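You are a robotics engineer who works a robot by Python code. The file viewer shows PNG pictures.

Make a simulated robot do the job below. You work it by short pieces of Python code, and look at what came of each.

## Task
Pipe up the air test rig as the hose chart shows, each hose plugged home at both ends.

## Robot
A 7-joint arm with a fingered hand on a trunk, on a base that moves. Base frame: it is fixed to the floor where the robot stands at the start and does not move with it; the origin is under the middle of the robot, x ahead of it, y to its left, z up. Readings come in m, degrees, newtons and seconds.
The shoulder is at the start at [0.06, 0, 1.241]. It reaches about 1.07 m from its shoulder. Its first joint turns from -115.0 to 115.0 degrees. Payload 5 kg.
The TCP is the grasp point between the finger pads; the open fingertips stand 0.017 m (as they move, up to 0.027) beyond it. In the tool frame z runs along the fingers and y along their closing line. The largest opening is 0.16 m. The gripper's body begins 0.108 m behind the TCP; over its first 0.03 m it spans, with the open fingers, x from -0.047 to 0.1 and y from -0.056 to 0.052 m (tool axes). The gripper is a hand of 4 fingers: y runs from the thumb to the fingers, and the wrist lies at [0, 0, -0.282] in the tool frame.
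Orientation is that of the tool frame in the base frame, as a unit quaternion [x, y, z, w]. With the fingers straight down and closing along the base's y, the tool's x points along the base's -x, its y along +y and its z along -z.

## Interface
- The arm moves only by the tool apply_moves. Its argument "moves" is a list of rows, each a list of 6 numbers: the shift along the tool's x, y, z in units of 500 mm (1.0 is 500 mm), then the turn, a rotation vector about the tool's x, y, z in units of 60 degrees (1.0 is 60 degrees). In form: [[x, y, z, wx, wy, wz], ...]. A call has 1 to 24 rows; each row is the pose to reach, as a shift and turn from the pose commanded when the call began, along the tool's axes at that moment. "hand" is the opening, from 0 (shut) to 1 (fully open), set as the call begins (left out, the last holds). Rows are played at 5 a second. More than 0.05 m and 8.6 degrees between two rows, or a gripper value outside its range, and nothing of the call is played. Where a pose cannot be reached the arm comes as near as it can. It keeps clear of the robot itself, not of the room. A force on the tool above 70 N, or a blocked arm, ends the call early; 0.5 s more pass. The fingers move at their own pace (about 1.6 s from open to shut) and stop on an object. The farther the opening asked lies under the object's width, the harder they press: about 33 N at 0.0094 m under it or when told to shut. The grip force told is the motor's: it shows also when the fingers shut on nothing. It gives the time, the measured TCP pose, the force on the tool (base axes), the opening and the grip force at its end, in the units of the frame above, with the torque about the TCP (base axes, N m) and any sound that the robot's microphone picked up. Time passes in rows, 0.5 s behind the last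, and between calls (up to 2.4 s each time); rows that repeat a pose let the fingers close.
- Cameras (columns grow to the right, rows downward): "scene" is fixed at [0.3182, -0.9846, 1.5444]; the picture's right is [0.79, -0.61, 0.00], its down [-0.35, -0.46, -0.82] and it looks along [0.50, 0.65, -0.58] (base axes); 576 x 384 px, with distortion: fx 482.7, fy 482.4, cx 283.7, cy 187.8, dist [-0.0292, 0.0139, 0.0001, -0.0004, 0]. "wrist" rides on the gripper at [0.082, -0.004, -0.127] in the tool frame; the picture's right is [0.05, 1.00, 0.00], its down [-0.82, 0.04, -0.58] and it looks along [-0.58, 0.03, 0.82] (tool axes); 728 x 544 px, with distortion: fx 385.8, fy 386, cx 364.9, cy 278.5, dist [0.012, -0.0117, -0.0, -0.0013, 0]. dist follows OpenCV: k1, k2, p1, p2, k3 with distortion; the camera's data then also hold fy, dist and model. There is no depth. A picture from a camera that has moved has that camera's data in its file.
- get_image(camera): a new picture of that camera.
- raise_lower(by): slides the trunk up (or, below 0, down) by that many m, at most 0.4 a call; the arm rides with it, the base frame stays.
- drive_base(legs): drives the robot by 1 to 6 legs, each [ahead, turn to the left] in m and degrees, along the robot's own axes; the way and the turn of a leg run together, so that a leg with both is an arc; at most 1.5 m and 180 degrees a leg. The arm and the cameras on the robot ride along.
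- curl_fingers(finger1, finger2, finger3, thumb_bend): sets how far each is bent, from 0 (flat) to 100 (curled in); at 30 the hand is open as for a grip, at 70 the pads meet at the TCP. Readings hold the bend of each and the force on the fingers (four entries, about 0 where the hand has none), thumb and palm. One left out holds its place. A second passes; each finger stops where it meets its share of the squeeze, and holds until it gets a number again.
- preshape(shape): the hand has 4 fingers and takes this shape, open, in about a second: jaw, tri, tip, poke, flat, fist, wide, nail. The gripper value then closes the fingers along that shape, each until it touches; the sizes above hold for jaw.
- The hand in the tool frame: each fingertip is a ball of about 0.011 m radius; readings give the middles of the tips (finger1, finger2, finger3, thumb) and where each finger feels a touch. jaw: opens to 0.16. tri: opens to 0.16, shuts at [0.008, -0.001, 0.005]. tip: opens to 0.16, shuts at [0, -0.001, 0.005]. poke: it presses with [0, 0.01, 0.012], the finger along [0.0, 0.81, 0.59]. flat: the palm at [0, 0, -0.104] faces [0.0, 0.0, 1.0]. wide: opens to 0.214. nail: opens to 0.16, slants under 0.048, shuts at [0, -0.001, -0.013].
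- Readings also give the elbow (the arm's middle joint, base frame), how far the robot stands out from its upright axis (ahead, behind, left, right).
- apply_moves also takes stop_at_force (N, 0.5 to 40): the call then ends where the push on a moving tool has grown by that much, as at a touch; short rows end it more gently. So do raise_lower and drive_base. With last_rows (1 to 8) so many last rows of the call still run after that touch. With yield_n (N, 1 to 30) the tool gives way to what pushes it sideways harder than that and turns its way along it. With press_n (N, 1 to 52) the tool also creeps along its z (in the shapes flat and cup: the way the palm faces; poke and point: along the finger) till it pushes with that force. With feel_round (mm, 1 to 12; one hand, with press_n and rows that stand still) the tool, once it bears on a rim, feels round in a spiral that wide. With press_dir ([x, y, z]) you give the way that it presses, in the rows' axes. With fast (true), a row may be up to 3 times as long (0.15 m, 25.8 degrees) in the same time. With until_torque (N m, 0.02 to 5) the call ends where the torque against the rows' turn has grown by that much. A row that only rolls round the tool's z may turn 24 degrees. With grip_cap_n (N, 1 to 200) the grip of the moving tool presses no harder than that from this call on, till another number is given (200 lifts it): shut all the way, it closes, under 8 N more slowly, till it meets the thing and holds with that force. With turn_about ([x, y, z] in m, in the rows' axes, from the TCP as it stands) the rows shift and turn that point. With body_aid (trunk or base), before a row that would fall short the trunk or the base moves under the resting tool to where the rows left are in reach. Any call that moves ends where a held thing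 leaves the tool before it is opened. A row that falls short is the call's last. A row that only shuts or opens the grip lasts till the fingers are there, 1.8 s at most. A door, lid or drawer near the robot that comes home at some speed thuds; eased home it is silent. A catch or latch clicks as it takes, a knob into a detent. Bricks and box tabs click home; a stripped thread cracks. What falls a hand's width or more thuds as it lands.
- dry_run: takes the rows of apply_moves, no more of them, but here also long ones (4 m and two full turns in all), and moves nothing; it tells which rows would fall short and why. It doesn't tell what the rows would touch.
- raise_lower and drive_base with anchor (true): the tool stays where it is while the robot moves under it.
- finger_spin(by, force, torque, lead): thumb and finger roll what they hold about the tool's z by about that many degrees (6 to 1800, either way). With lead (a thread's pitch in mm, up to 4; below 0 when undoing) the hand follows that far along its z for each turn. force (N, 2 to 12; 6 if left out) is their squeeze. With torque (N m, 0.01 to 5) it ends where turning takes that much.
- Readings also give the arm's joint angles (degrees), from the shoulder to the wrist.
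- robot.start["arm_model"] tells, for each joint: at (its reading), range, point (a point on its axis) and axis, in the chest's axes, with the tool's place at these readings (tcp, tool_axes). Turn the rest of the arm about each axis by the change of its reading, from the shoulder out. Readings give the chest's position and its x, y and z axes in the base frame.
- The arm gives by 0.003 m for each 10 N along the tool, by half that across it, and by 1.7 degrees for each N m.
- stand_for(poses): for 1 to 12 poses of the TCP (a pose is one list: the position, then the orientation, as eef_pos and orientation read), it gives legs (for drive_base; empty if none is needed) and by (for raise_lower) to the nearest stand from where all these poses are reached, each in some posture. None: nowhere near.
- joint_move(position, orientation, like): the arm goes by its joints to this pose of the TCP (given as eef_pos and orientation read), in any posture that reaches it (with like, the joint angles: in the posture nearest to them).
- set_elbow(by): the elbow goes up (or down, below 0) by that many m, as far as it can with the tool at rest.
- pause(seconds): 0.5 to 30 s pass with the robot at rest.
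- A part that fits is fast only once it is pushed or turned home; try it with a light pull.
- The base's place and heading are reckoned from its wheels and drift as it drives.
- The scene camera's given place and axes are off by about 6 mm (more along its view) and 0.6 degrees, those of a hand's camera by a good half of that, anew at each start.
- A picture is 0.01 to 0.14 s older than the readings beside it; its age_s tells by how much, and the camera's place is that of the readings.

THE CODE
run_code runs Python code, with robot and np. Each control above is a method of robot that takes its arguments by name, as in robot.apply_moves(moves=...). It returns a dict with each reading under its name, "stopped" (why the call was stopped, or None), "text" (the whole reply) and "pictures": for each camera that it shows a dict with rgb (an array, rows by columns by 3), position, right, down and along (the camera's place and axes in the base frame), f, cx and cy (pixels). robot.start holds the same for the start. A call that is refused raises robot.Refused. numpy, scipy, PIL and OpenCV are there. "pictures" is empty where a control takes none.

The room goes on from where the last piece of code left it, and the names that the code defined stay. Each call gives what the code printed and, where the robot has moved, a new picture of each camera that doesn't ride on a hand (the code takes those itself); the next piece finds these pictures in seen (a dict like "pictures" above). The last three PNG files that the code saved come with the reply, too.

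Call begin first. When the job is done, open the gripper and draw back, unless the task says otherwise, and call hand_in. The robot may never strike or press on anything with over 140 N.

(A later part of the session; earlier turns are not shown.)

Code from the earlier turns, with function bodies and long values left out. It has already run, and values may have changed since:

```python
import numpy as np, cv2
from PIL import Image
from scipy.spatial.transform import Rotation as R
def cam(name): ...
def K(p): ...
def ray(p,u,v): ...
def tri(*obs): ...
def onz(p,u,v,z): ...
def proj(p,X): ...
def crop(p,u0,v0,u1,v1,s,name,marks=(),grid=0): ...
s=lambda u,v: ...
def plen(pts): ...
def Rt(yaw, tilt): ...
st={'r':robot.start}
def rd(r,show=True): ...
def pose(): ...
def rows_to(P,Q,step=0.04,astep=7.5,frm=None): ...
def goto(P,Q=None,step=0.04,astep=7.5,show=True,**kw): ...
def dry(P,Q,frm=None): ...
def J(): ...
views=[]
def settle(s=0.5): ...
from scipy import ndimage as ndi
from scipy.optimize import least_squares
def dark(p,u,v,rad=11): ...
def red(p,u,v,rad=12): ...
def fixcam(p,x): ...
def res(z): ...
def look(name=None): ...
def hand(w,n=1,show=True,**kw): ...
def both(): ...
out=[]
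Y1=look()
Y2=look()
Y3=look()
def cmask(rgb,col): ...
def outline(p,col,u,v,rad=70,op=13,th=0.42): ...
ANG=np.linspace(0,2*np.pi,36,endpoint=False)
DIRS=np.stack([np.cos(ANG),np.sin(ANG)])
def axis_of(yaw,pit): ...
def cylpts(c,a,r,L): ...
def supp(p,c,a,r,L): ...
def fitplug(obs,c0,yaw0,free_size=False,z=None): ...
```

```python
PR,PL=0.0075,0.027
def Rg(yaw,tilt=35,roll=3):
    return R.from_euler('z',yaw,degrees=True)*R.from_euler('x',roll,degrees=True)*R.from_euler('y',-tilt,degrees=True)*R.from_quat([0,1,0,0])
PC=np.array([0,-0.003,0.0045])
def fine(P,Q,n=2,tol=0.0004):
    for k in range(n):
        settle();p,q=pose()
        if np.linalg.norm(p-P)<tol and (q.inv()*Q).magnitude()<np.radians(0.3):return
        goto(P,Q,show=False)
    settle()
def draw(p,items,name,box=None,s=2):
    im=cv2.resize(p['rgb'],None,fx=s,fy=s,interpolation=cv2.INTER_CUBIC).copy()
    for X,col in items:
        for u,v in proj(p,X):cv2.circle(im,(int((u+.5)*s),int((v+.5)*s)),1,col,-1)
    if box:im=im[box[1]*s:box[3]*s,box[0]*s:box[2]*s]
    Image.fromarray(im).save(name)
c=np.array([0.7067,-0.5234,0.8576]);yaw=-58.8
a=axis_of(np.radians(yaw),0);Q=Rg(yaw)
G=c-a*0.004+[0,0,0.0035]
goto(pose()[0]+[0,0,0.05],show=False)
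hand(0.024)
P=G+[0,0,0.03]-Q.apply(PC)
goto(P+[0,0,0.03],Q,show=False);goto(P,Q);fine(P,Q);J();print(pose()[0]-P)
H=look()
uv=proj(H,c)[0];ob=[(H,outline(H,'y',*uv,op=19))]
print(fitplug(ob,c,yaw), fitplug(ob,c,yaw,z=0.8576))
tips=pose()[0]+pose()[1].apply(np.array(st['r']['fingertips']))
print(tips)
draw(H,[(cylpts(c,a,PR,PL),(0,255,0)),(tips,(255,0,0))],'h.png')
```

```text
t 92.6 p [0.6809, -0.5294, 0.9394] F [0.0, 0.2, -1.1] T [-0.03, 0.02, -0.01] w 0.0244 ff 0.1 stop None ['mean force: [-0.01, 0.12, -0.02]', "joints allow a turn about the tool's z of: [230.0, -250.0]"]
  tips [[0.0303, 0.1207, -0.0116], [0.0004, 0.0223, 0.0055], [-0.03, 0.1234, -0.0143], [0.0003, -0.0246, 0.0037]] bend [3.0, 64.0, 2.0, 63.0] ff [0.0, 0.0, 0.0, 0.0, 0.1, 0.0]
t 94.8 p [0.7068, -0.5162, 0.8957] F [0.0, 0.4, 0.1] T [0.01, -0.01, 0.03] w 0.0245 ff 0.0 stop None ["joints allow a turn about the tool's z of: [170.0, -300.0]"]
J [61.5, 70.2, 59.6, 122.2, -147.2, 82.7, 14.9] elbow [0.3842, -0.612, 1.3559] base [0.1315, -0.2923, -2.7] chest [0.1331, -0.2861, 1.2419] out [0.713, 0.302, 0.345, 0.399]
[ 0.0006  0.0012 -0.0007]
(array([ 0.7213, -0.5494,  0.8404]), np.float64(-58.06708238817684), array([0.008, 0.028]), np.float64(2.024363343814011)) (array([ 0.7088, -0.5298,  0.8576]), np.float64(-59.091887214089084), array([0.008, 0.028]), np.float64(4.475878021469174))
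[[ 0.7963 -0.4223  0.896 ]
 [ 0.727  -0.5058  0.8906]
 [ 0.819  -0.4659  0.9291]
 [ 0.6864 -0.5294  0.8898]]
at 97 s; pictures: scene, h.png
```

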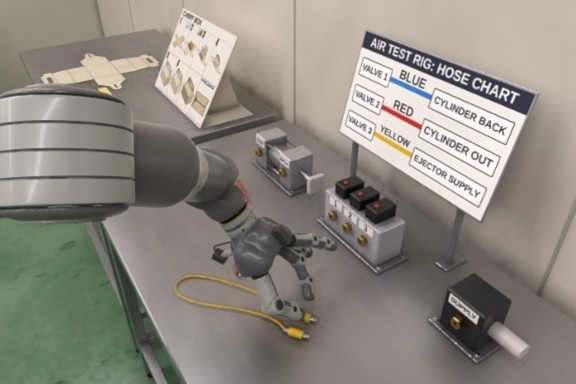

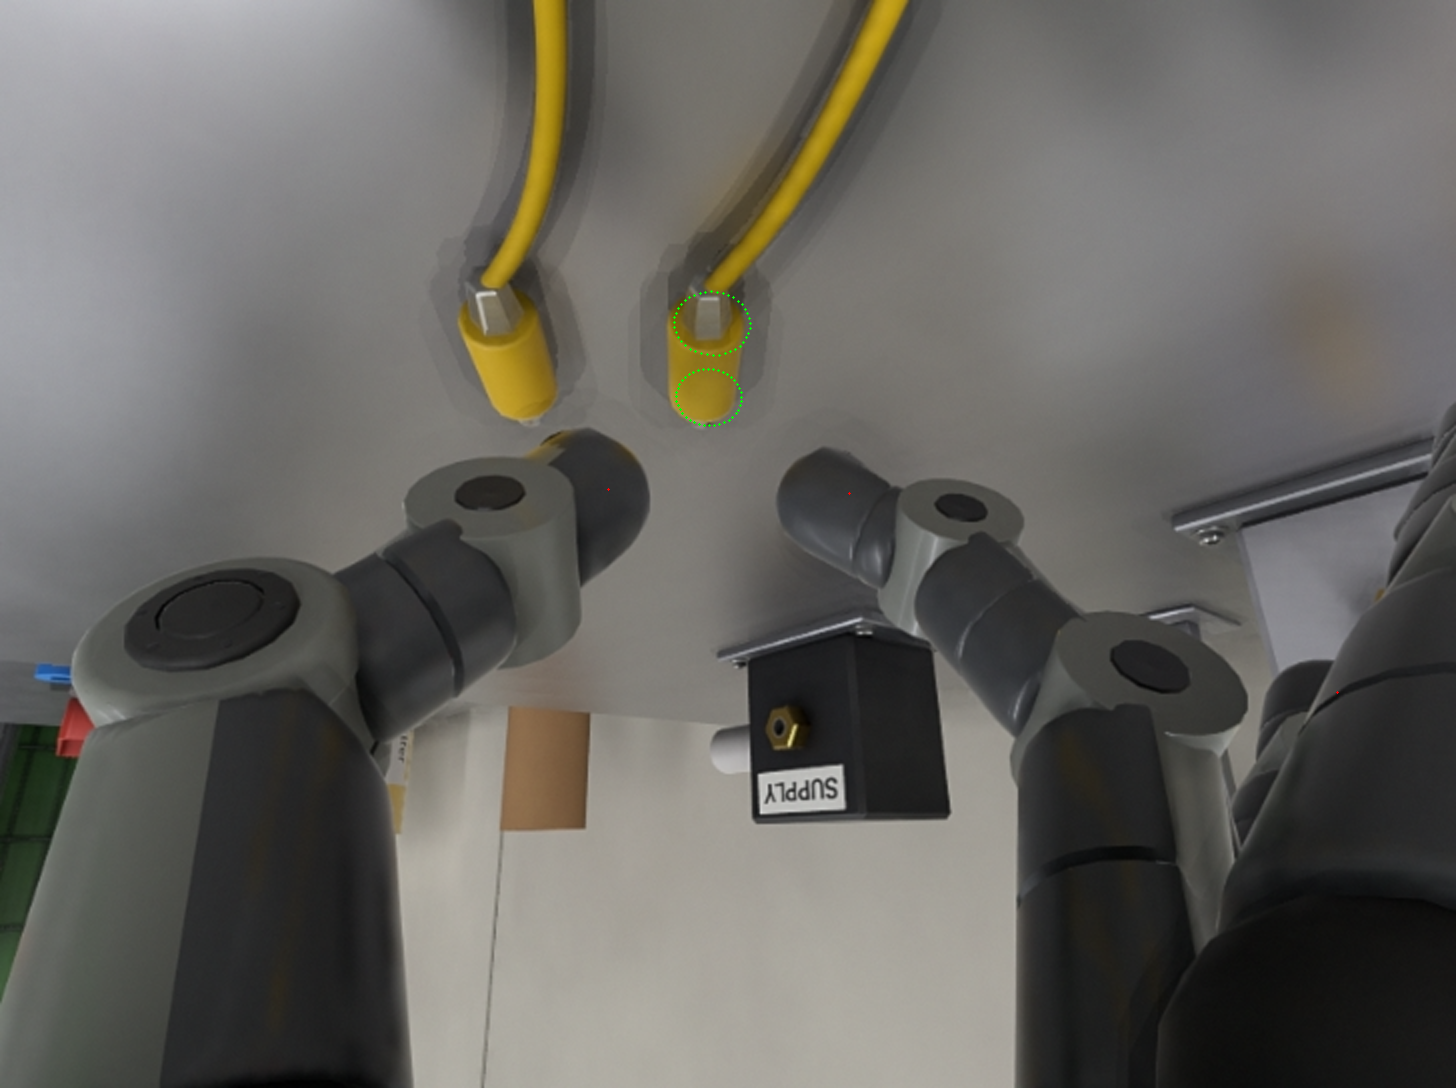

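```python
T=[]
for k in range(5):
    settle();T.append(st['r']['fingertips'])
T=np.array(T);print(T.mean(0),T.std(0))
H=look();p,q=pose();print(p,q.as_quat())
print('cam in tool',q.inv().apply(H['position']-p),q.inv().apply(np.array([H['right'],H['down'],H['along']])))
Hr=cam('wrist');print('raw',q.inv().apply(Hr['position']-p),q.inv().apply(np.array([Hr['right'],Hr['down'],Hr['along']])))
tips=p+q.apply(T.mean(0))
def ball(p,c,r):
    d=c-p['position'];d/=np.linalg.norm(d);e1=np.cross(d,[0,0,1.]);e1/=np.linalg.norm(e1);e2=np.cross(d,e1);t=np.linspace(0,6.28,60)
    return c+r*(np.outer(np.cos(t),e1)+np.outer(np.sin(t),e2))
print(proj(H,tips),proj(Hr,tips))
draw(H,[(cylpts(c,a,PR,PL),(0,255,0)),(ball(H,tips[1],.011),(255,0,0)),(ball(H,tips[3],.011),(255,0,0))],'h.png',box=(220,120,500,320),s=5)
```

```text
[[ 0.0292  0.1251 -0.015 ]
 [ 0.0004  0.0223  0.0055]
 [-0.03    0.1234 -0.0143]
 [ 0.0003 -0.0246  0.0037]] [[0. 0. 0.]
 [0. 0. 0.]
 [0. 0. 0.]
 [0. 0. 0.]]
[ 0.7063 -0.5152  0.8942] [ 0.474  0.828 -0.126  0.272]
cam in tool [ 0.0755 -0.0063 -0.1253] [[ 0.0515  0.9986 -0.0111]
 [-0.8181  0.0358 -0.574 ]
 [-0.5728  0.0386  0.8188]]
raw [ 0.0818 -0.006  -0.1269] [[ 0.0503  0.9987  0.0033]
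 [-0.8158  0.0429 -0.5768]
 [-0.5761  0.0263  0.8169]]
[[766.613  213.3262]
 [424.2017 246.4672]
 [668.069  345.9815]
 [303.3818 244.2693]] [[759.547  229.3272]
 [425.8216 256.8376]
 [664.1218 355.3986]
 [308.856  254.1929]]
at 100 s; pictures: scene, h.png
```

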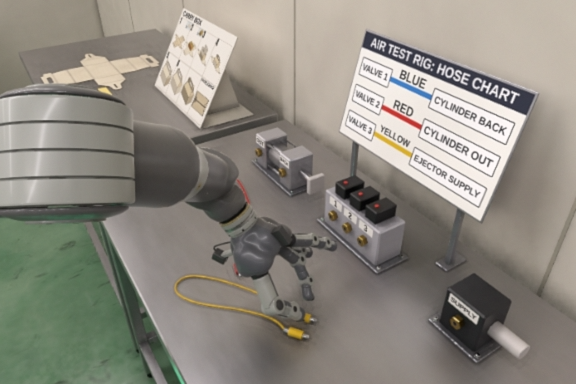

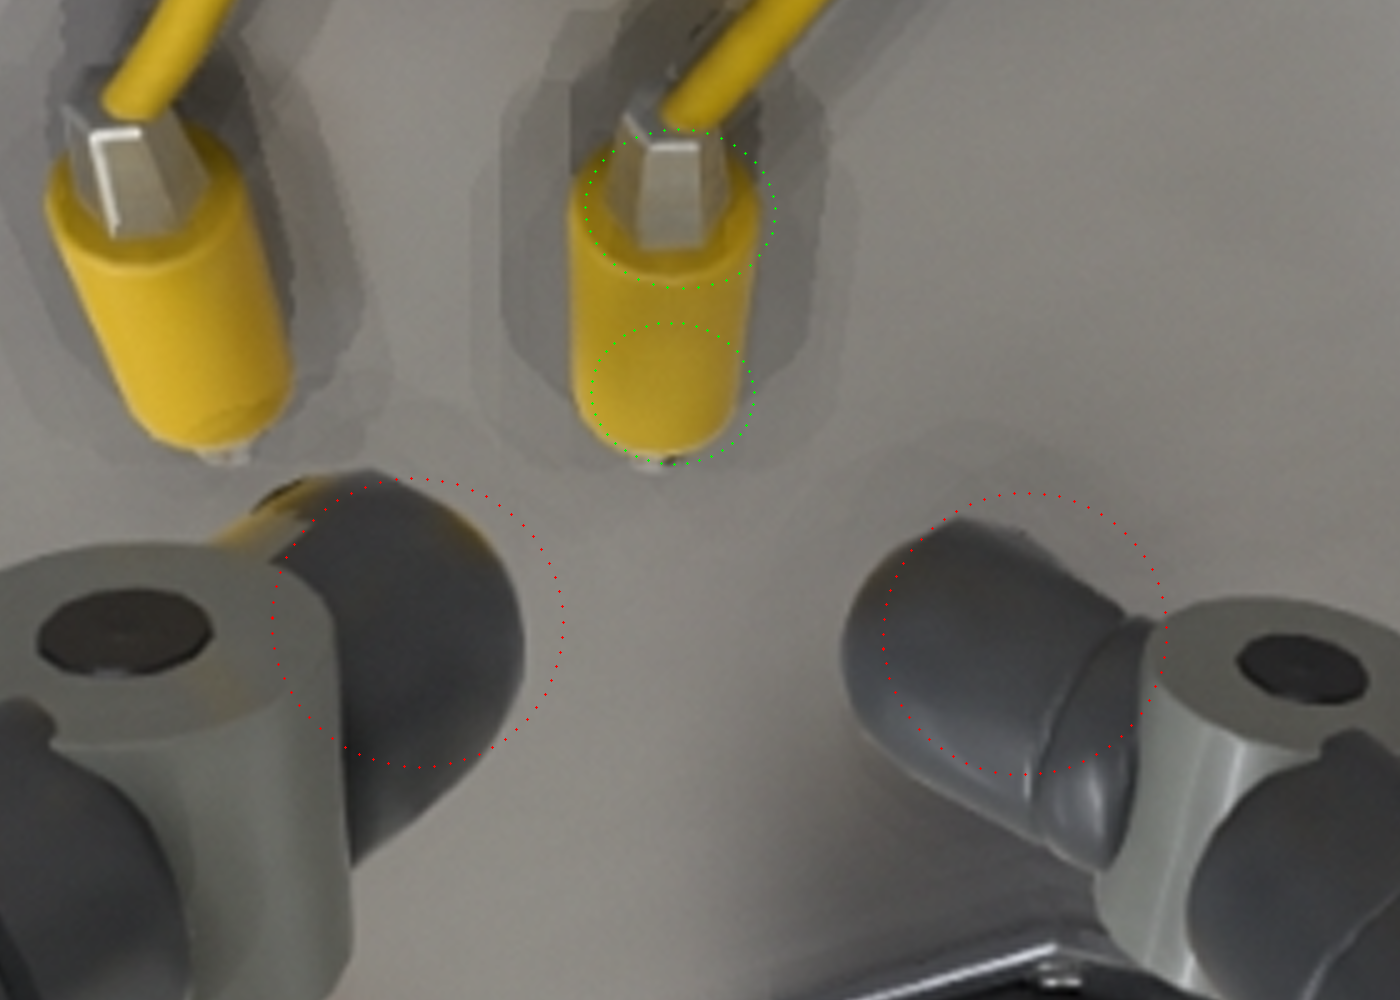

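```python
L=[];RR=[]
for v in views:
    p,q=v['tcp'];L.append(q.inv().apply(v['position']-p))
    RR.append(q.inv()*R.from_matrix(np.stack([v['right'],v['down'],v['along']],1)))
L=np.array(L);print(L);RR=R.concatenate(RR);Rm=RR.mean();print((Rm.inv()*RR).as_rotvec(degrees=True));print(Rm.as_matrix().T,L.mean(0))
print(st['r']['text'])
print(Hr['position'],Hr['right'])
```

```text
[[ 0.0821 -0.0045 -0.1276]
 [ 0.0827 -0.0057 -0.127 ]
 [ 0.0841 -0.0051 -0.127 ]
 [ 0.0827 -0.0047 -0.1281]
 [ 0.0828 -0.0056 -0.1277]
 [ 0.082  -0.0046 -0.1265]
 [ 0.0828 -0.0042 -0.1288]
 [ 0.083  -0.0047 -0.1275]
 [ 0.0811 -0.0036 -0.1269]
 [ 0.082  -0.0054 -0.1274]
 [ 0.0812 -0.0043 -0.1257]
 [ 0.0819 -0.0063 -0.1264]]
[[ 0.1284 -0.1634 -0.0728]
 [ 0.0637 -0.0653  0.0218]
 [ 0.0709  0.0143 -0.041 ]
 [ 0.008   0.0372  0.0941]
 [-0.1243 -0.1515  0.0792]
 [-0.2011  0.1546  0.069 ]
 [ 0.0095 -0.04   -0.0178]
 [-0.0435  0.0756 -0.0602]
 [ 0.0763  0.0364 -0.1298]
 [-0.001  -0.004   0.0842]
 [ 0.0628  0.0736 -0.0586]
 [-0.0495  0.0325  0.0319]]
[[ 0.0517  0.9987 -0.0005]
 [-0.8153  0.0419 -0.5775]
 [-0.5768  0.0303  0.8164]] [ 0.0824 -0.0049 -0.1272]
time: 99.9
eef_pos: [0.7063, -0.5152, 0.8942]
orientation: [0.474, 0.828, -0.126, 0.272]
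force: [-0.7, -0.2, -0.8]
mean force: [0.26, -0.02, 0.17]
ft_torque: [0.02, 0.02, -0.02]
grip_width: 0.0245
finger_force: 0.0
shape: tip
bend: [1.0, 64.0, 2.0, 63.0]
finger forces: [0.0, 0.1, 0.0, 0.0, 0.0, 0.0]
fingertips: [[0.0292, 0.1251, -0.015], [0.0004, 0.0223, 0.0055], [-0.03, 0.1234, -0.0143], [0.0003, -0.0246, 0.0037]]
joint angles: [61.5, 70.2, 59.6, 122.2, -147.2, 82.7, 14.9]
elbow: [0.3842, -0.612, 1.3559]
trunk travel left (down, up): [-0.851, 0.139]
robot x, y, heading: [0.1315, -0.2923, -2.7]
stands out: [0.713, 0.302, 0.345, 0.399]
chest position: [0.1331, -0.2861, 1.2419]
chest axes: [[0.9988, -0.0493, -0.0001], [0.0493, 0.9988, 0.0001], [0.0001, -0.0001, 1.0]]
[ 0.6262 -0.4005  0.9514] [0.8331 0.5528 0.0178]
at 100 s; pictures: none, as the robot has not moved
```

```python
def rel(d,step=0.04,w=None,hold=0,show=True,**kw):
    # shift by d in base axes (and turn by the base rotvec w, degrees) from the commanded pose
    p,q=pose();dt=q.inv().apply(np.array(d,float));wt=q.inv().apply(np.array(w,float)) if w is not None else np.zeros(3)
    n=max(1,int(np.ceil(max(np.linalg.norm(dt)/step,np.linalg.norm(wt)/6)-1e-6)))
    rows=[list(map(float,np.r_[dt/0.5,wt/60]*(i/n))) for i in range(1,n+1)]
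    rows+= [rows[-1]]*hold
    return rd(robot.apply_moves(moves=rows,**kw),show)
lat=np.array([-a[1],a[0],0])
rel(-0.001*lat+[0,0,-0.018],step=0.01,stop_at_force=4)
H=look('h0.png')
r=rel([0,0,-0.02],step=0.0015,stop_at_force=2.5)
print(r['finger forces'],r['fingertips'])
settle();print(st['r']['text'])
p,q=pose();print(p+q.apply(np.array(st['r']['fingertips'])))
H=look();draw(H,[],'h.png')
```

```text
t 101.0 p [0.7058, -0.5165, 0.8765] F [-0.3, -0.3, 0.2] T [-0.03, -0.02, -0.01] w 0.0245 ff 0.1 stop None ["joints allow a turn about the tool's z of: [170.0, -300.0]"]
t 102.8 p [0.7055, -0.5158, 0.8714] F [-0.8, 0.0, 1.9] T [-0.01, 0.03, 0.0] w 0.0244 ff 0.0 stop stopped in row 7: the force on the tool changed by as much as was asked; the commanded pose now lies on the row's line, as far along as the tool got ['touch: [-, -, -, [0.0065, -0.0274, 0.018]]', "joints allow a turn about the tool's z of: [170.0, -300.0]", "stopped in row 7: the force on the tool changed by as much as was asked; the commanded pose now lies on the row's line, as far along as the tool got"]
[0.1, 0.0, 0.1, 0.0, 1.5, 0.0] [[0.0292, 0.1251, -0.015], [0.0004, 0.0223, 0.0055], [-0.03, 0.1234, -0.0143], [0.0003, -0.0246, 0.0037]]
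time: 103.3
eef_pos: [0.7046, -0.5159, 0.8727]
orientation: [0.475, 0.828, -0.127, 0.272]
force: [-0.2, 1.0, 1.8]
mean force: [-0.19, 0.08, 1.53]
ft_torque: [-0.03, 0.01, 0.02]
grip_width: 0.0222
finger_force: 0.0
shape: tip
bend: [1.0, 64.0, 2.0, 65.0]
finger forces: [0.0, 0.0, 0.1, 0.0, 1.2, 0.1]
fingertips: [[0.0292, 0.1251, -0.015], [0.0004, 0.0223, 0.0055], [-0.03, 0.1234, -0.0143], [0.0003, -0.0251, 0.0049]]
touch: [-, -, -, [0.0068, -0.0279, 0.0193]]
joint angles: [60.3, 72.1, 57.0, 121.2, -149.6, 82.0, 16.8]
elbow: [0.3913, -0.61, 1.3401]
trunk travel left (down, up): [-0.85, 0.14]
robot x, y, heading: [0.1315, -0.2923, -2.7]
stands out: [0.711, 0.302, 0.345, 0.398]
chest position: [0.133, -0.2861, 1.2419]
chest axes: [[0.9988, -0.0493, 0.0], [0.0493, 0.9988, 0.0], [0.0, 0.0, 1.0]]
[[ 0.7948 -0.4233  0.8744]
 [ 0.7253 -0.5067  0.869 ]
 [ 0.8174 -0.4669  0.9075]
 [ 0.6846 -0.531   0.8673]]
at 103 s; pictures: scene, h0.png, h.png
```

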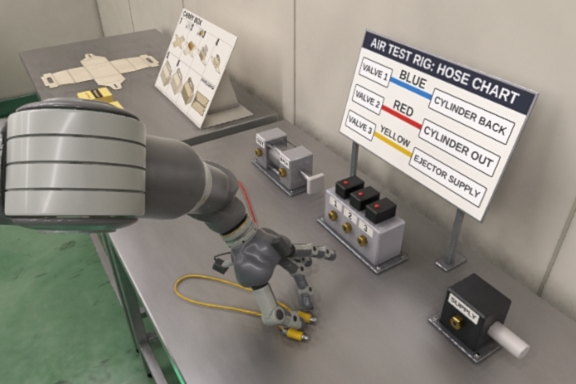

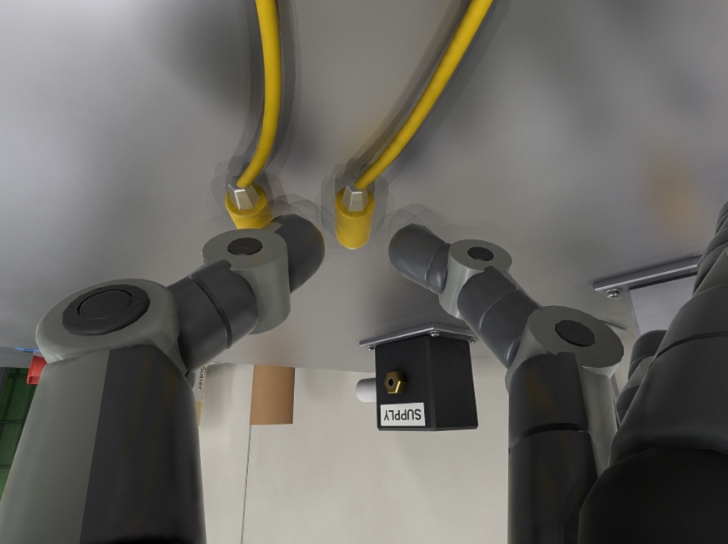

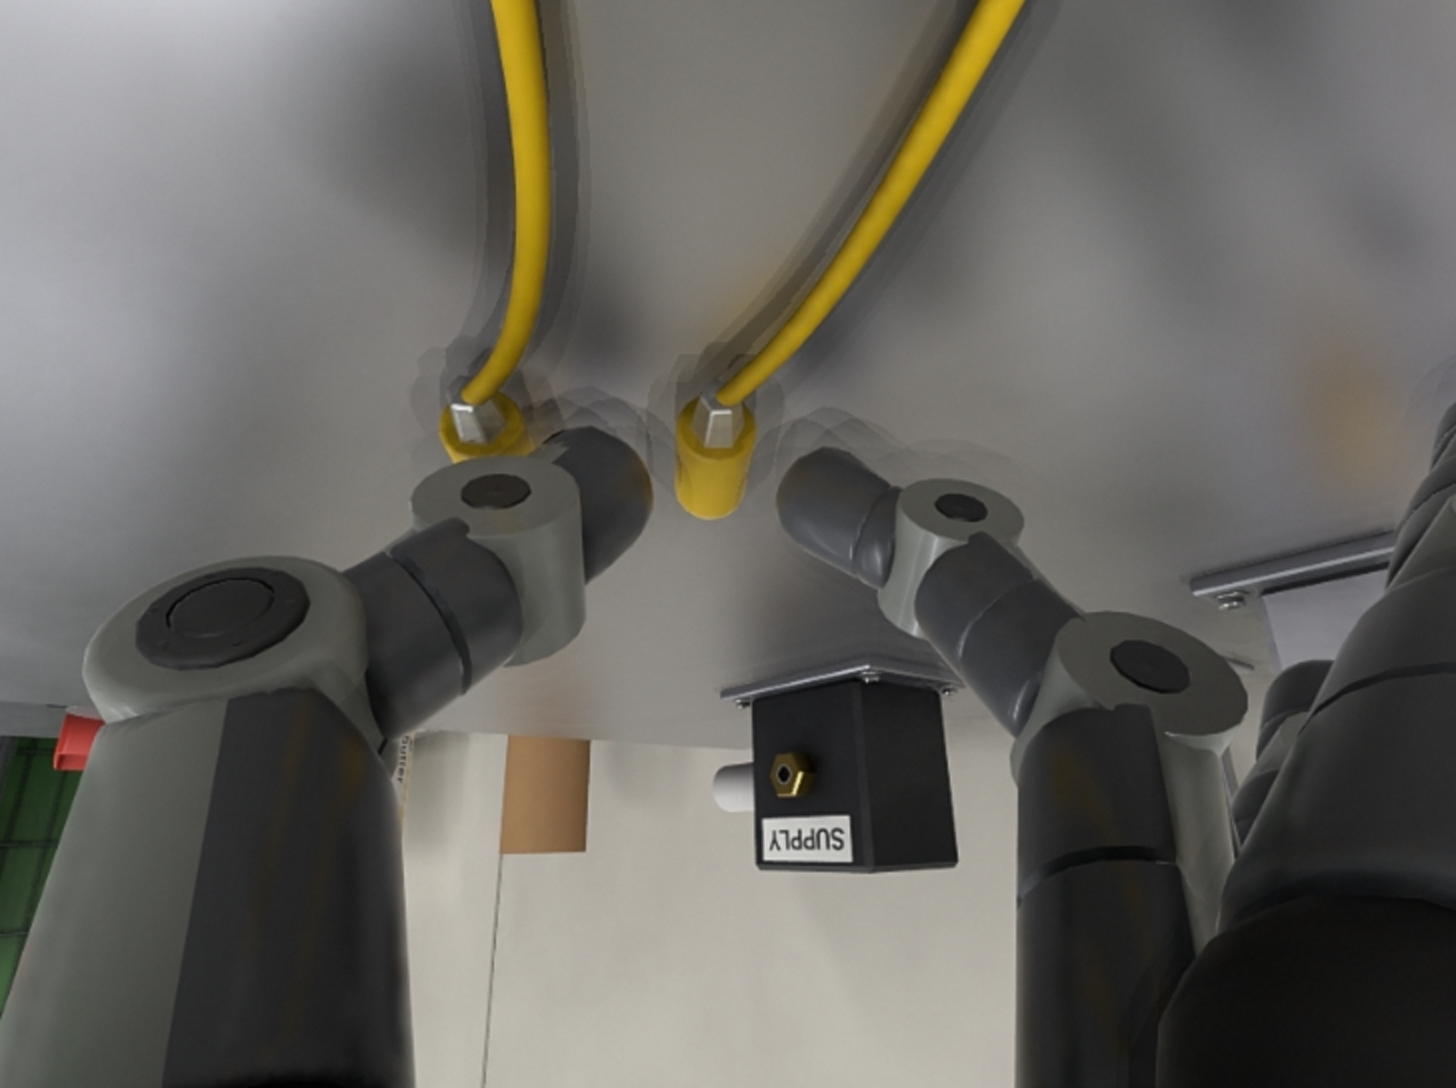

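```python
rel([0,0,0.002],w=-2.0*a,hold=1)
r=rel([0,0,-0.008],step=0.001,stop_at_force=2.0)
hand(0.0,n=2,grip_cap_n=10)
settle();print(st['r']['text'])
H=look();draw(H,[],'h.png',box=(220,150,500,350),s=4)
```

```text
t 103.8 p [0.7055, -0.5149, 0.873] F [0.4, -0.3, 0.3] T [0.01, 0.03, -0.01] w 0.0221 ff 0.1 stop None ["joints allow a turn about the tool's z of: [170.0, -300.0]"]
t 105.4 p [0.7056, -0.5159, 0.8704] F [-1.2, 0.4, 0.1] T [0.03, 0.0, 0.02] w 0.0243 ff 0.0 stop stopped in row 5: the force on the tool changed by as much as was asked; the commanded pose now lies on the row's line, as far along as the tool got ["joints allow a turn about the tool's z of: [170.0, -300.0]", "stopped in row 5: the force on the tool changed by as much as was asked; the commanded pose now lies on the row's line, as far along as the tool got"]
t 106.9 p [0.7056, -0.5159, 0.8705] F [-0.4, 0.4, -0.4] T [-0.03, 0.01, -0.01] w 0.0058 ff 10.1 stop None ['mean force: [-0.11, 0.13, 0.24]', 'touch: [-, [0.0017, 0.0039, 0.0088], -, [0.0028, -0.0081, 0.0077]]', "joints allow a turn about the tool's z of: [170.0, -300.0]"]
  tips [[0.0298, 0.1157, -0.0083], [0.0003, 0.0108, 0.0067], [-0.0304, 0.1175, -0.0096], [0.0002, -0.0171, 0.0034]] bend [10.0, 70.0, 9.0, 68.0] ff [0.0, 7.2, 0.1, 0.0, 7.3, 0.1]
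time: 107.4
eef_pos: [0.7054, -0.5158, 0.8707]
orientation: [0.472, 0.829, -0.138, 0.267]
force: [1.2, 1.2, 2.9]
mean force: [-0.09, 0.68, 1.62]
ft_torque: [0.19, -0.19, -0.01]
grip_width: 0.0059
finger_force: 4.7
shape: tip
bend: [16.0, 69.0, 18.0, 68.0]
finger forces: [2.5, 4.9, 0.0, 0.0, 4.9, 0.0]
fingertips: [[0.0302, 0.1087, -0.0029], [0.0004, 0.0121, 0.0066], [-0.0297, 0.1063, -0.0019], [0.0002, -0.0171, 0.0034]]
touch: [[0.0353, 0.108, 0.0045], [0.0036, 0.0046, 0.011], -, [0.0029, -0.0077, 0.0085]]
joint angles: [59.2, 71.8, 56.6, 120.4, -148.4, 82.5, 15.8]
elbow: [0.3995, -0.6038, 1.3429]
trunk travel left (down, up): [-0.85, 0.14]
robot x, y, heading: [0.1315, -0.2923, -2.7]
stands out: [0.703, 0.302, 0.345, 0.394]
chest position: [0.133, -0.2861, 1.242]
chest axes: [[0.9988, -0.0492, 0.0], [0.0492, 0.9988, 0.0], [0.0, 0.0, 1.0]]
at 107 s; pictures: scene, h.png
```

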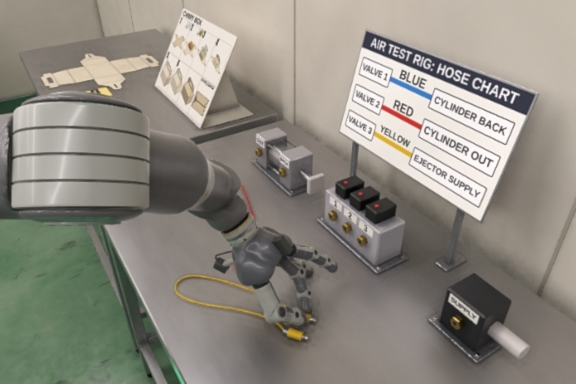

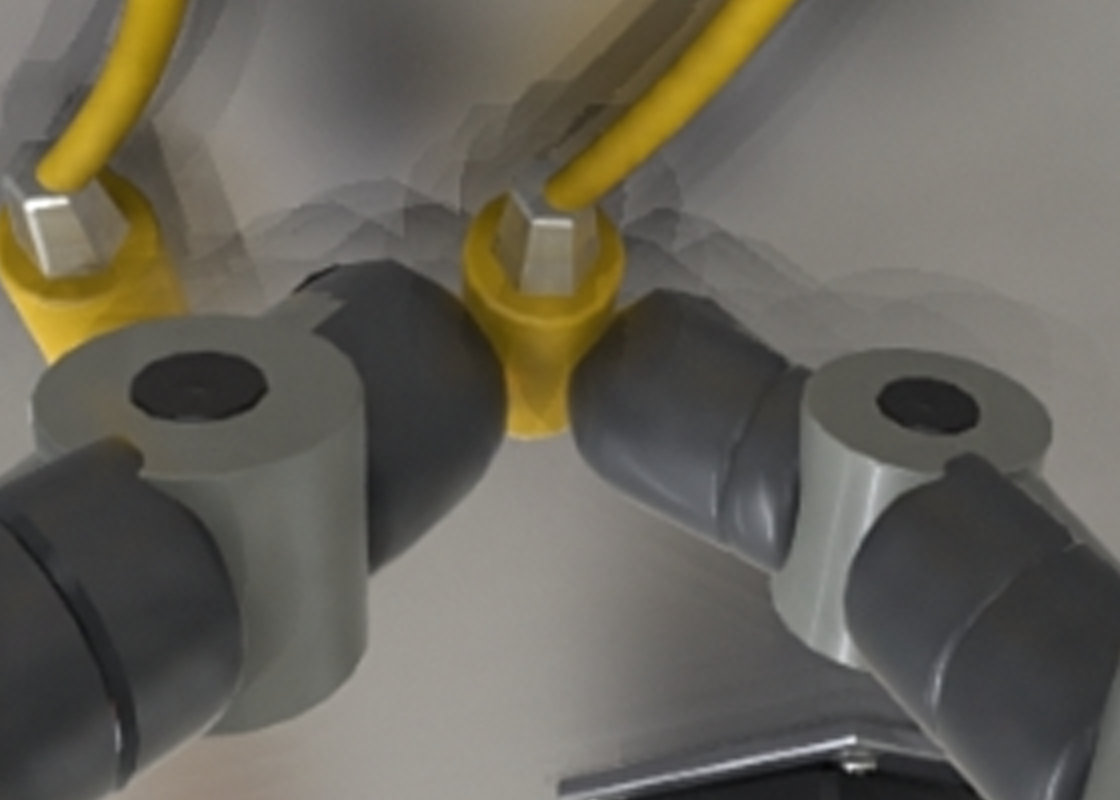

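```python
out=[]
def snap(box=(260,170,460,320),s=3):
    p=look();out.append(cv2.resize(p['rgb'][box[1]:box[3],box[0]:box[2]],None,fx=s,fy=s,interpolation=cv2.INTER_CUBIC));return p
def sheet(name='m.png',n=2):
    o=list(out)
    while len(o)%n:o.append(o[0]*0)
    Image.fromarray(np.vstack([np.hstack(o[i:i+n]) for i in range(0,len(o),n)])).save(name);out.clear()
def fs():
    r=st['r'];print('   w',r['grip_width'],'ff',r['finger_force'],r['finger forces'],'bend',r['bend'],'tips',r['fingertips'],'touch',r.get('touch'))
snap()
rel([0,0,0.010],step=0.003,hold=2);settle();fs();snap()
hand(0.0,n=3,grip_cap_n=20);settle(1);fs();snap()
hand(0.0,n=3,grip_cap_n=40);settle(1);fs();snap()
sheet()
```

```text
t 108.8 p [0.7066, -0.5172, 0.8799] F [0.0, 0.4, 0.5] T [-0.02, 0.0, -0.03] w 0.0057 ff 5.1 stop None ['mean force: [0.19, 0.09, -0.13]', 'touch: [-, [0.0029, 0.0051, 0.0101], -, [0.0029, -0.007, 0.0088]]', "joints allow a turn about the tool's z of: [170.0, -300.0]"]
   w 0.0057 ff 5.1 [0.0, 4.3, 0.0, 0.0, 4.3, 0.0] bend [15.0, 69.0, 15.0, 68.0] tips [[0.0301, 0.1095, -0.0039], [0.0004, 0.0121, 0.0066], [-0.0301, 0.1098, -0.0039], [0.0002, -0.0171, 0.0034]] touch [None, [0.0029, 0.0046, 0.0103], None, [0.0027, -0.0072, 0.0087]]
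t 110.0 p [0.7065, -0.5172, 0.8799] F [0.2, -0.4, -0.9] T [-0.01, 0.0, 0.0] w 0.0057 ff 4.9 stop None ['mean force: [-0.17, 0.0, -0.18]', 'touch: [-, [0.0033, 0.0055, 0.0092], -, [0.0037, -0.0078, 0.0089]]', "joints allow a turn about the tool's z of: [170.0, -300.0]"]
  tips [[0.0302, 0.1138, -0.0074], [0.0004, 0.0121, 0.0066], [-0.03, 0.1151, -0.0065], [0.0002, -0.0171, 0.0034]] bend [11.0, 69.0, 10.0, 68.0] ff [0.1, 4.3, 0.1, 0.0, 4.3, 0.0]
   w 0.0057 ff 4.3 [0.0, 4.3, 0.0, 0.0, 4.3, 0.0] bend [10.0, 69.0, 10.0, 68.0] tips [[0.0304, 0.1152, -0.0076], [0.0004, 0.0121, 0.0066], [-0.0298, 0.1149, -0.0076], [0.0002, -0.0171, 0.0034]] touch [None, [0.0026, 0.0048, 0.0095], None, [0.0033, -0.0072, 0.0089]]
t 111.9 p [0.7065, -0.5172, 0.8799] F [-0.6, -0.2, 0.1] T [0.02, -0.01, 0.03] w 0.0057 ff 4.7 stop None ['mean force: [0.03, 0.08, -0.06]', 'touch: [-, [0.0035, 0.0049, 0.0111], -, [0.0026, -0.0068, 0.0083]]', "joints allow a turn about the tool's z of: [170.0, -300.0]"]
  tips [[0.0297, 0.1168, -0.0083], [0.0004, 0.0121, 0.0066], [-0.0302, 0.1165, -0.0082], [0.0002, -0.0171, 0.0034]] bend [8.0, 69.0, 8.0, 68.0] ff [0.1, 4.3, 0.0, 0.0, 4.3, 0.0]
   w 0.0057 ff 5.3 [0.0, 4.4, 0.0, 0.0, 4.3, 0.0] bend [9.0, 69.0, 9.0, 68.0] tips [[0.0303, 0.1159, -0.0098], [0.0004, 0.0121, 0.0066], [-0.0292, 0.1173, -0.0095], [0.0002, -0.0171, 0.0034]] touch [None, [0.0033, 0.0056, 0.0103], None, [0.0035, -0.0073, 0.0088]]
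at 113 s; pictures: scene, m.png
```

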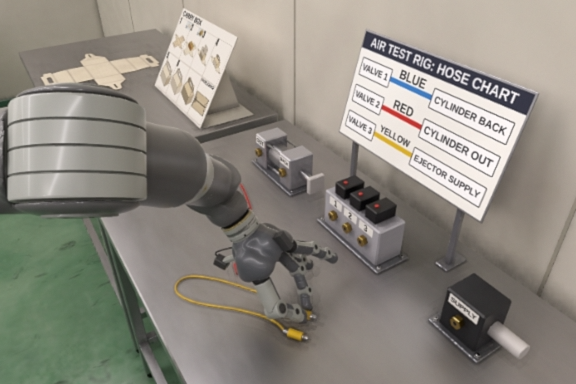

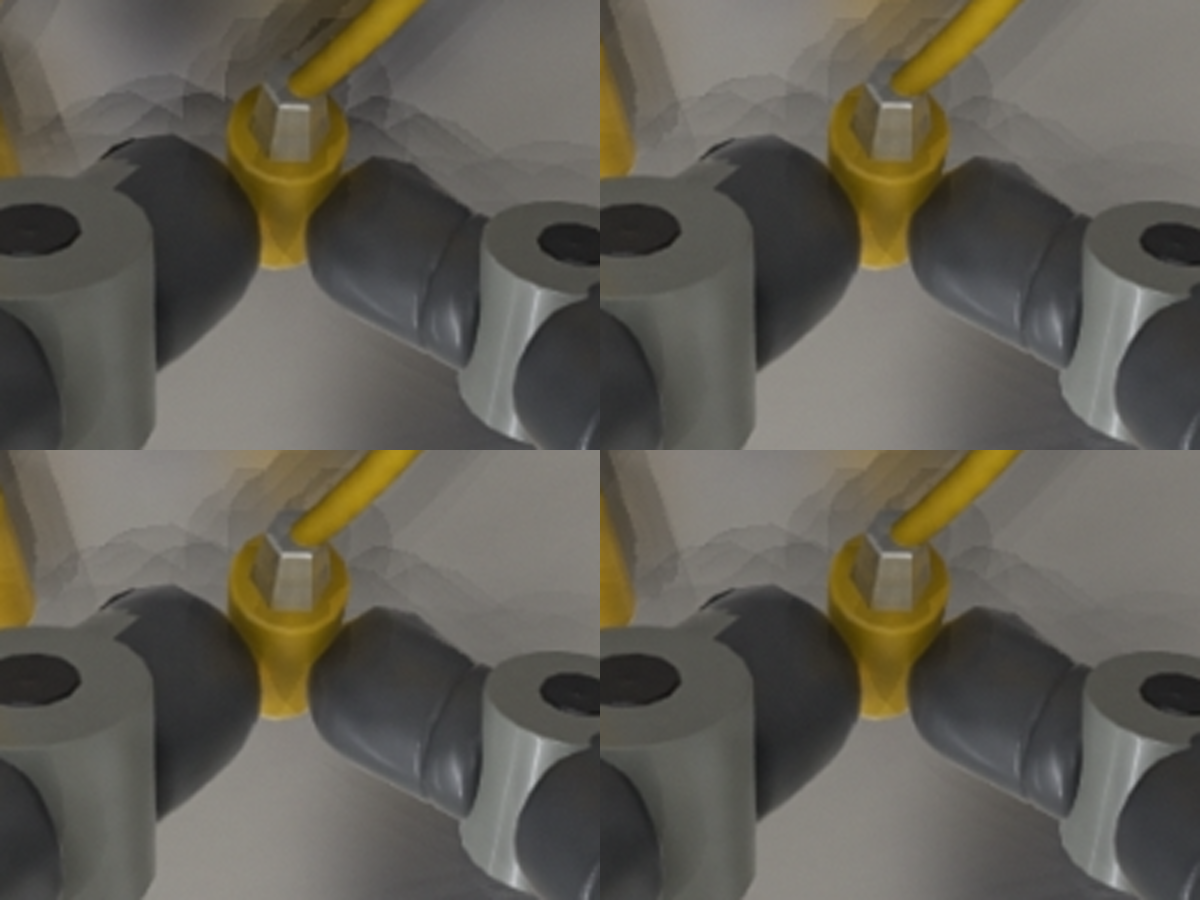

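```python
z0=0.8704
Q=Rg(-6,35,1)
rel([0,0,0.02],step=0.01)
goto([0.775,-0.49,0.90],Q,step=0.02,astep=5);settle();fs();snap()
goto([0.775,-0.49,0.876],Q,step=0.01)
rel([0,0,-0.009],step=0.001,stop_at_force=1.5);snap()
hand(0.03);snap()
rel([0,0,0.06],step=0.015)
goto([0.775,-0.49,0.92],Rg(-6,0,0));settle();J()
N1=snap();sheet()
Image.fromarray(N1['rgb']).save('w.png')
```

```text
t 113.8 p [0.7053, -0.5162, 0.8997] F [-0.1, -0.3, -0.6] T [0.01, -0.02, 0.04] w 0.0057 ff 4.8 stop None ['touch: [-, [0.0023, 0.0054, 0.0094], -, [0.0026, -0.0074, 0.0088]]', "joints allow a turn about the tool's z of: [180.0, -300.0]"]
t 115.0 p [0.7186, -0.512, 0.8989] F [0.4, -0.1, 0.3] T [-0.01, -0.01, 0.0] w 0.0 ff 7.4 stop stopped in row 4: the held thing left the tool; the commanded pose is now the measured one ["joints allow a turn about the tool's z of: [180.0, -280.0]", 'stopped in row 4: the held thing left the tool; the commanded pose is now the measured one']
   w 0.0 ff 32.9 [0.0, 0.0, 0.0, 0.0, 0.0, 0.1] bend [8.0, 72.0, 8.0, 71.0] tips [[0.0305, 0.1182, -0.0088], [0.0004, 0.0055, 0.006], [-0.0299, 0.116, -0.0065], [0.0005, -0.0104, 0.0031]] touch None
t 117.3 p [0.7778, -0.4885, 0.8791] F [-0.2, 1.0, 0.6] T [0.1, 0.01, -0.03] w 0.0 ff 33.3 stop None ['touch: [[0.0356, 0.0979, 0.0126], -, -, -]', "joints allow a turn about the tool's z of: [140.0, -200.0]"]
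t 118.3 p [0.7773, -0.4883, 0.8788] F [-0.2, -0.8, 2.2] T [0.07, 0.01, 0.04] w 0.0 ff 33.4 stop stopped in row 2: the force on the tool changed by as much as was asked; the commanded pose now lies on the row's line, as far along as the tool got ['touch: [[0.0365, 0.0982, 0.0123], -, -, -]', "joints allow a turn about the tool's z of: [140.0, -200.0]", "stopped in row 2: the force on the tool changed by as much as was asked; the commanded pose now lies on the row's line, as far along as the tool got"]
t 119.6 p [0.7774, -0.4883, 0.8786] F [-0.5, 0.3, 0.4] T [-0.01, 0.0, 0.01] w 0.0304 ff 0.1 stop None ['mean force: [-0.05, -0.11, 0.36]', "joints allow a turn about the tool's z of: [140.0, -200.0]"]
  tips [[0.0301, 0.1253, -0.0147], [0.0001, 0.0244, 0.0067], [-0.0291, 0.1231, -0.0141], [0.0001, -0.0275, 0.0037]] bend [2.0, 63.0, 2.0, 62.0] ff [0.1, 0.0, 0.0, 0.0, 0.1, 0.1]
t 120.9 p [0.776, -0.4877, 0.9383] F [0.4, 0.8, 0.9] T [-0.01, -0.01, -0.01] w 0.0304 ff 0.0 stop None ["joints allow a turn about the tool's z of: [190.0, -210.0]"]
t 122.3 p [0.7753, -0.4921, 0.919] F [0.5, 0.7, -0.7] T [0.0, -0.03, -0.01] w 0.0305 ff 0.0 stop None ["joints allow a turn about the tool's z of: [350.0, -80.0]"]
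J [49.7, 64.1, 52.4, 87.5, -76.1, 68.2, -86.3] elbow [0.4356, -0.5577, 1.3893] base [0.1315, -0.2923, -2.7] chest [0.1311, -0.2872, 1.2438] out [0.709, 0.302, 0.345, 0.345]
at 123 s; pictures: scene, m.png, w.png
```

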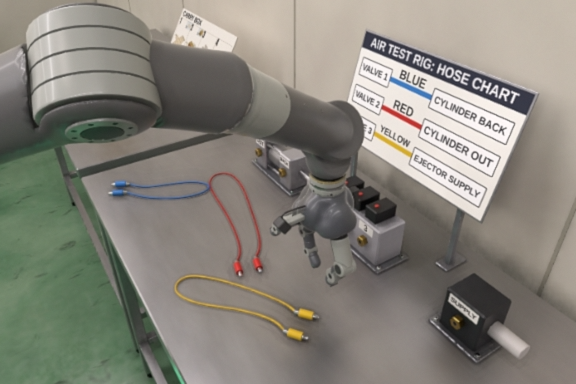

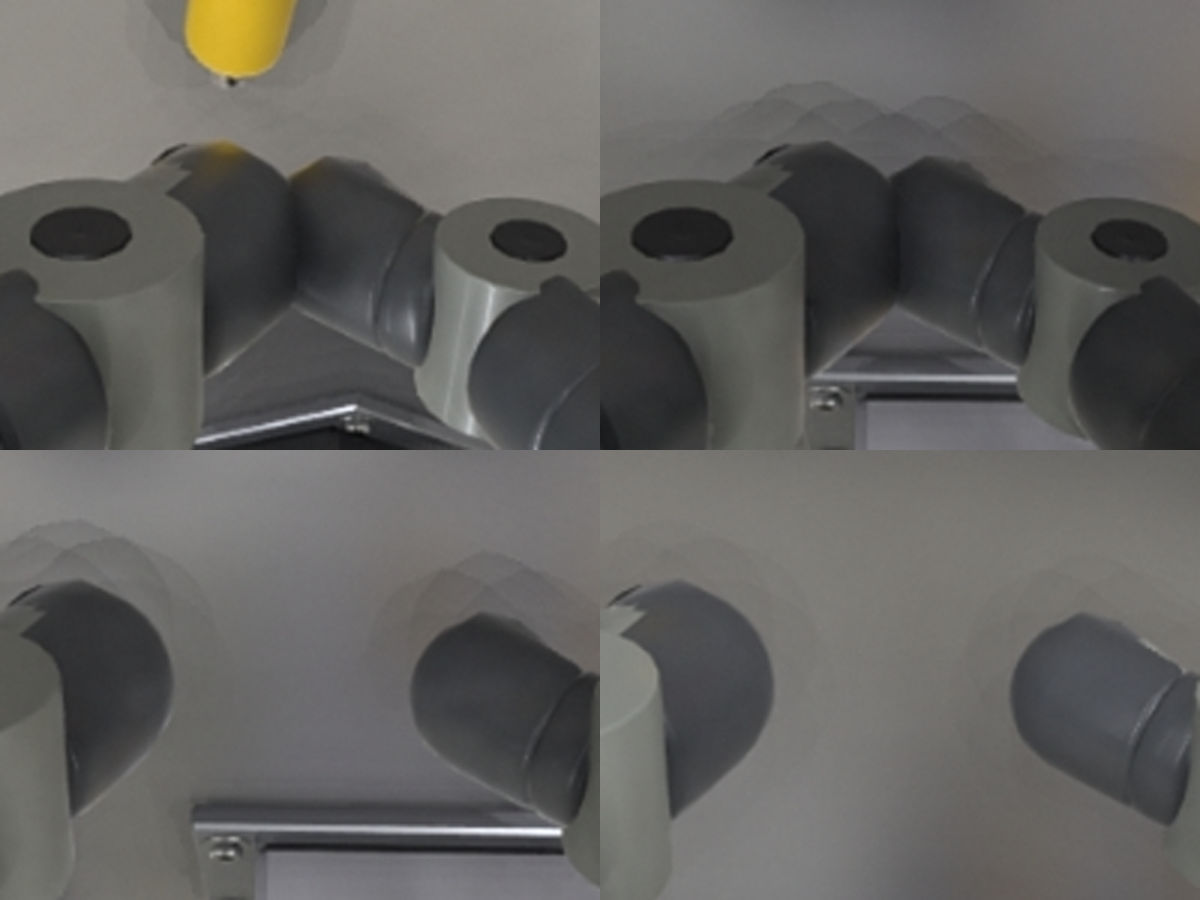

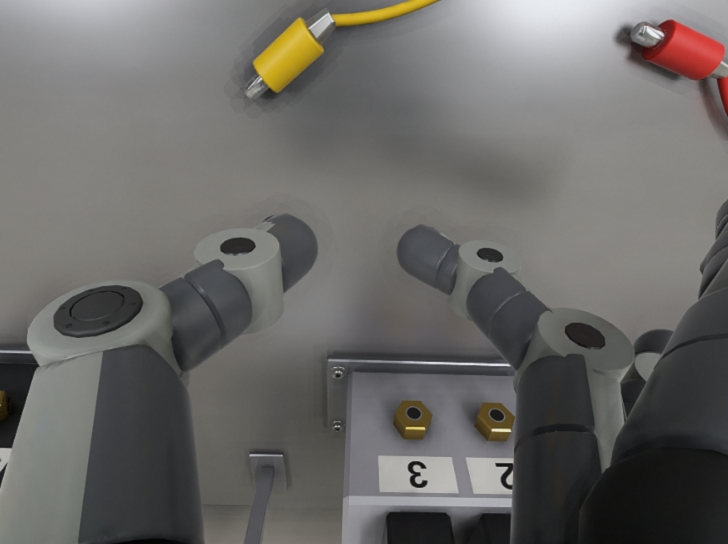

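```python
class Halt(Exception):pass
def chk(r):
    if r['stopped']:raise Halt(r['stopped'])
    return r
ZP=0.8582
def findplug(p,col,c0,yaw0,op=None,z=None):
    uv=proj(p,c0)[0];dist=np.linalg.norm(np.array(c0)-p['position'])
    op=op or int(0.009*386/dist)
    h=outline(p,col,*uv,op=op)
    c0=onz(p,*((h.max(0)+h.min(0))/2),ZP if z is None else z)
    best=None
    for dy in(-30,0,30):
        f=fitplug([(p,h)],c0,yaw0+dy,z=ZP if z is None else z)
        if best is None or f[3]<best[3]:best=f
    return best[0],best[1],best[3]
c,yaw,e=findplug(N1,'y',onz(N1,288,56,ZP),-50);print(c,yaw,e)
def hover(col,c,yaw,tilt=0,roll=0,back=0.002,h=0.045,pc=None):
    pc=PC if pc is None else pc
    for k in range(2):
        a=axis_of(np.radians(yaw),0);Q=Rg(yaw,tilt,roll);P=c-a*back+[0,0,h]-Q.apply(pc)
        chk(goto(P,Q,show=False));settle()
        H=look()
        if k==0:
            c,yaw,e=findplug(H,col,c,yaw);print('plug',c,round(yaw,1),'rms',round(e,2))
    return c,yaw,H
hand(0.025,show=False)
c,yaw,H=hover('y',c,yaw);J();print(findplug(H,'y',c,yaw))
a=axis_of(np.radians(yaw),0)
draw(H,[(cylpts(c,a,PR,PL),(0,255,0))],'h.png')
```

```text
[ 0.7131 -0.5191  0.8582] -56.71593129408196 0.6818287339119578
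plug [ 0.7128 -0.5206  0.8582] -56.7 rms 0.91
J [55.4, 58.9, 48.4, 97.8, -71.7, 59.5, -34.0] elbow [0.3995, -0.5691, 1.4171] base [0.1315, -0.2923, -2.7] chest [0.1312, -0.2873, 1.2434] out [0.73, 0.302, 0.345, 0.35]
(array([ 0.7136, -0.5211,  0.8582]), np.float64(-56.89298669939636), np.float64(0.8756368132991263))
at 127 s; pictures: scene, h.png
```

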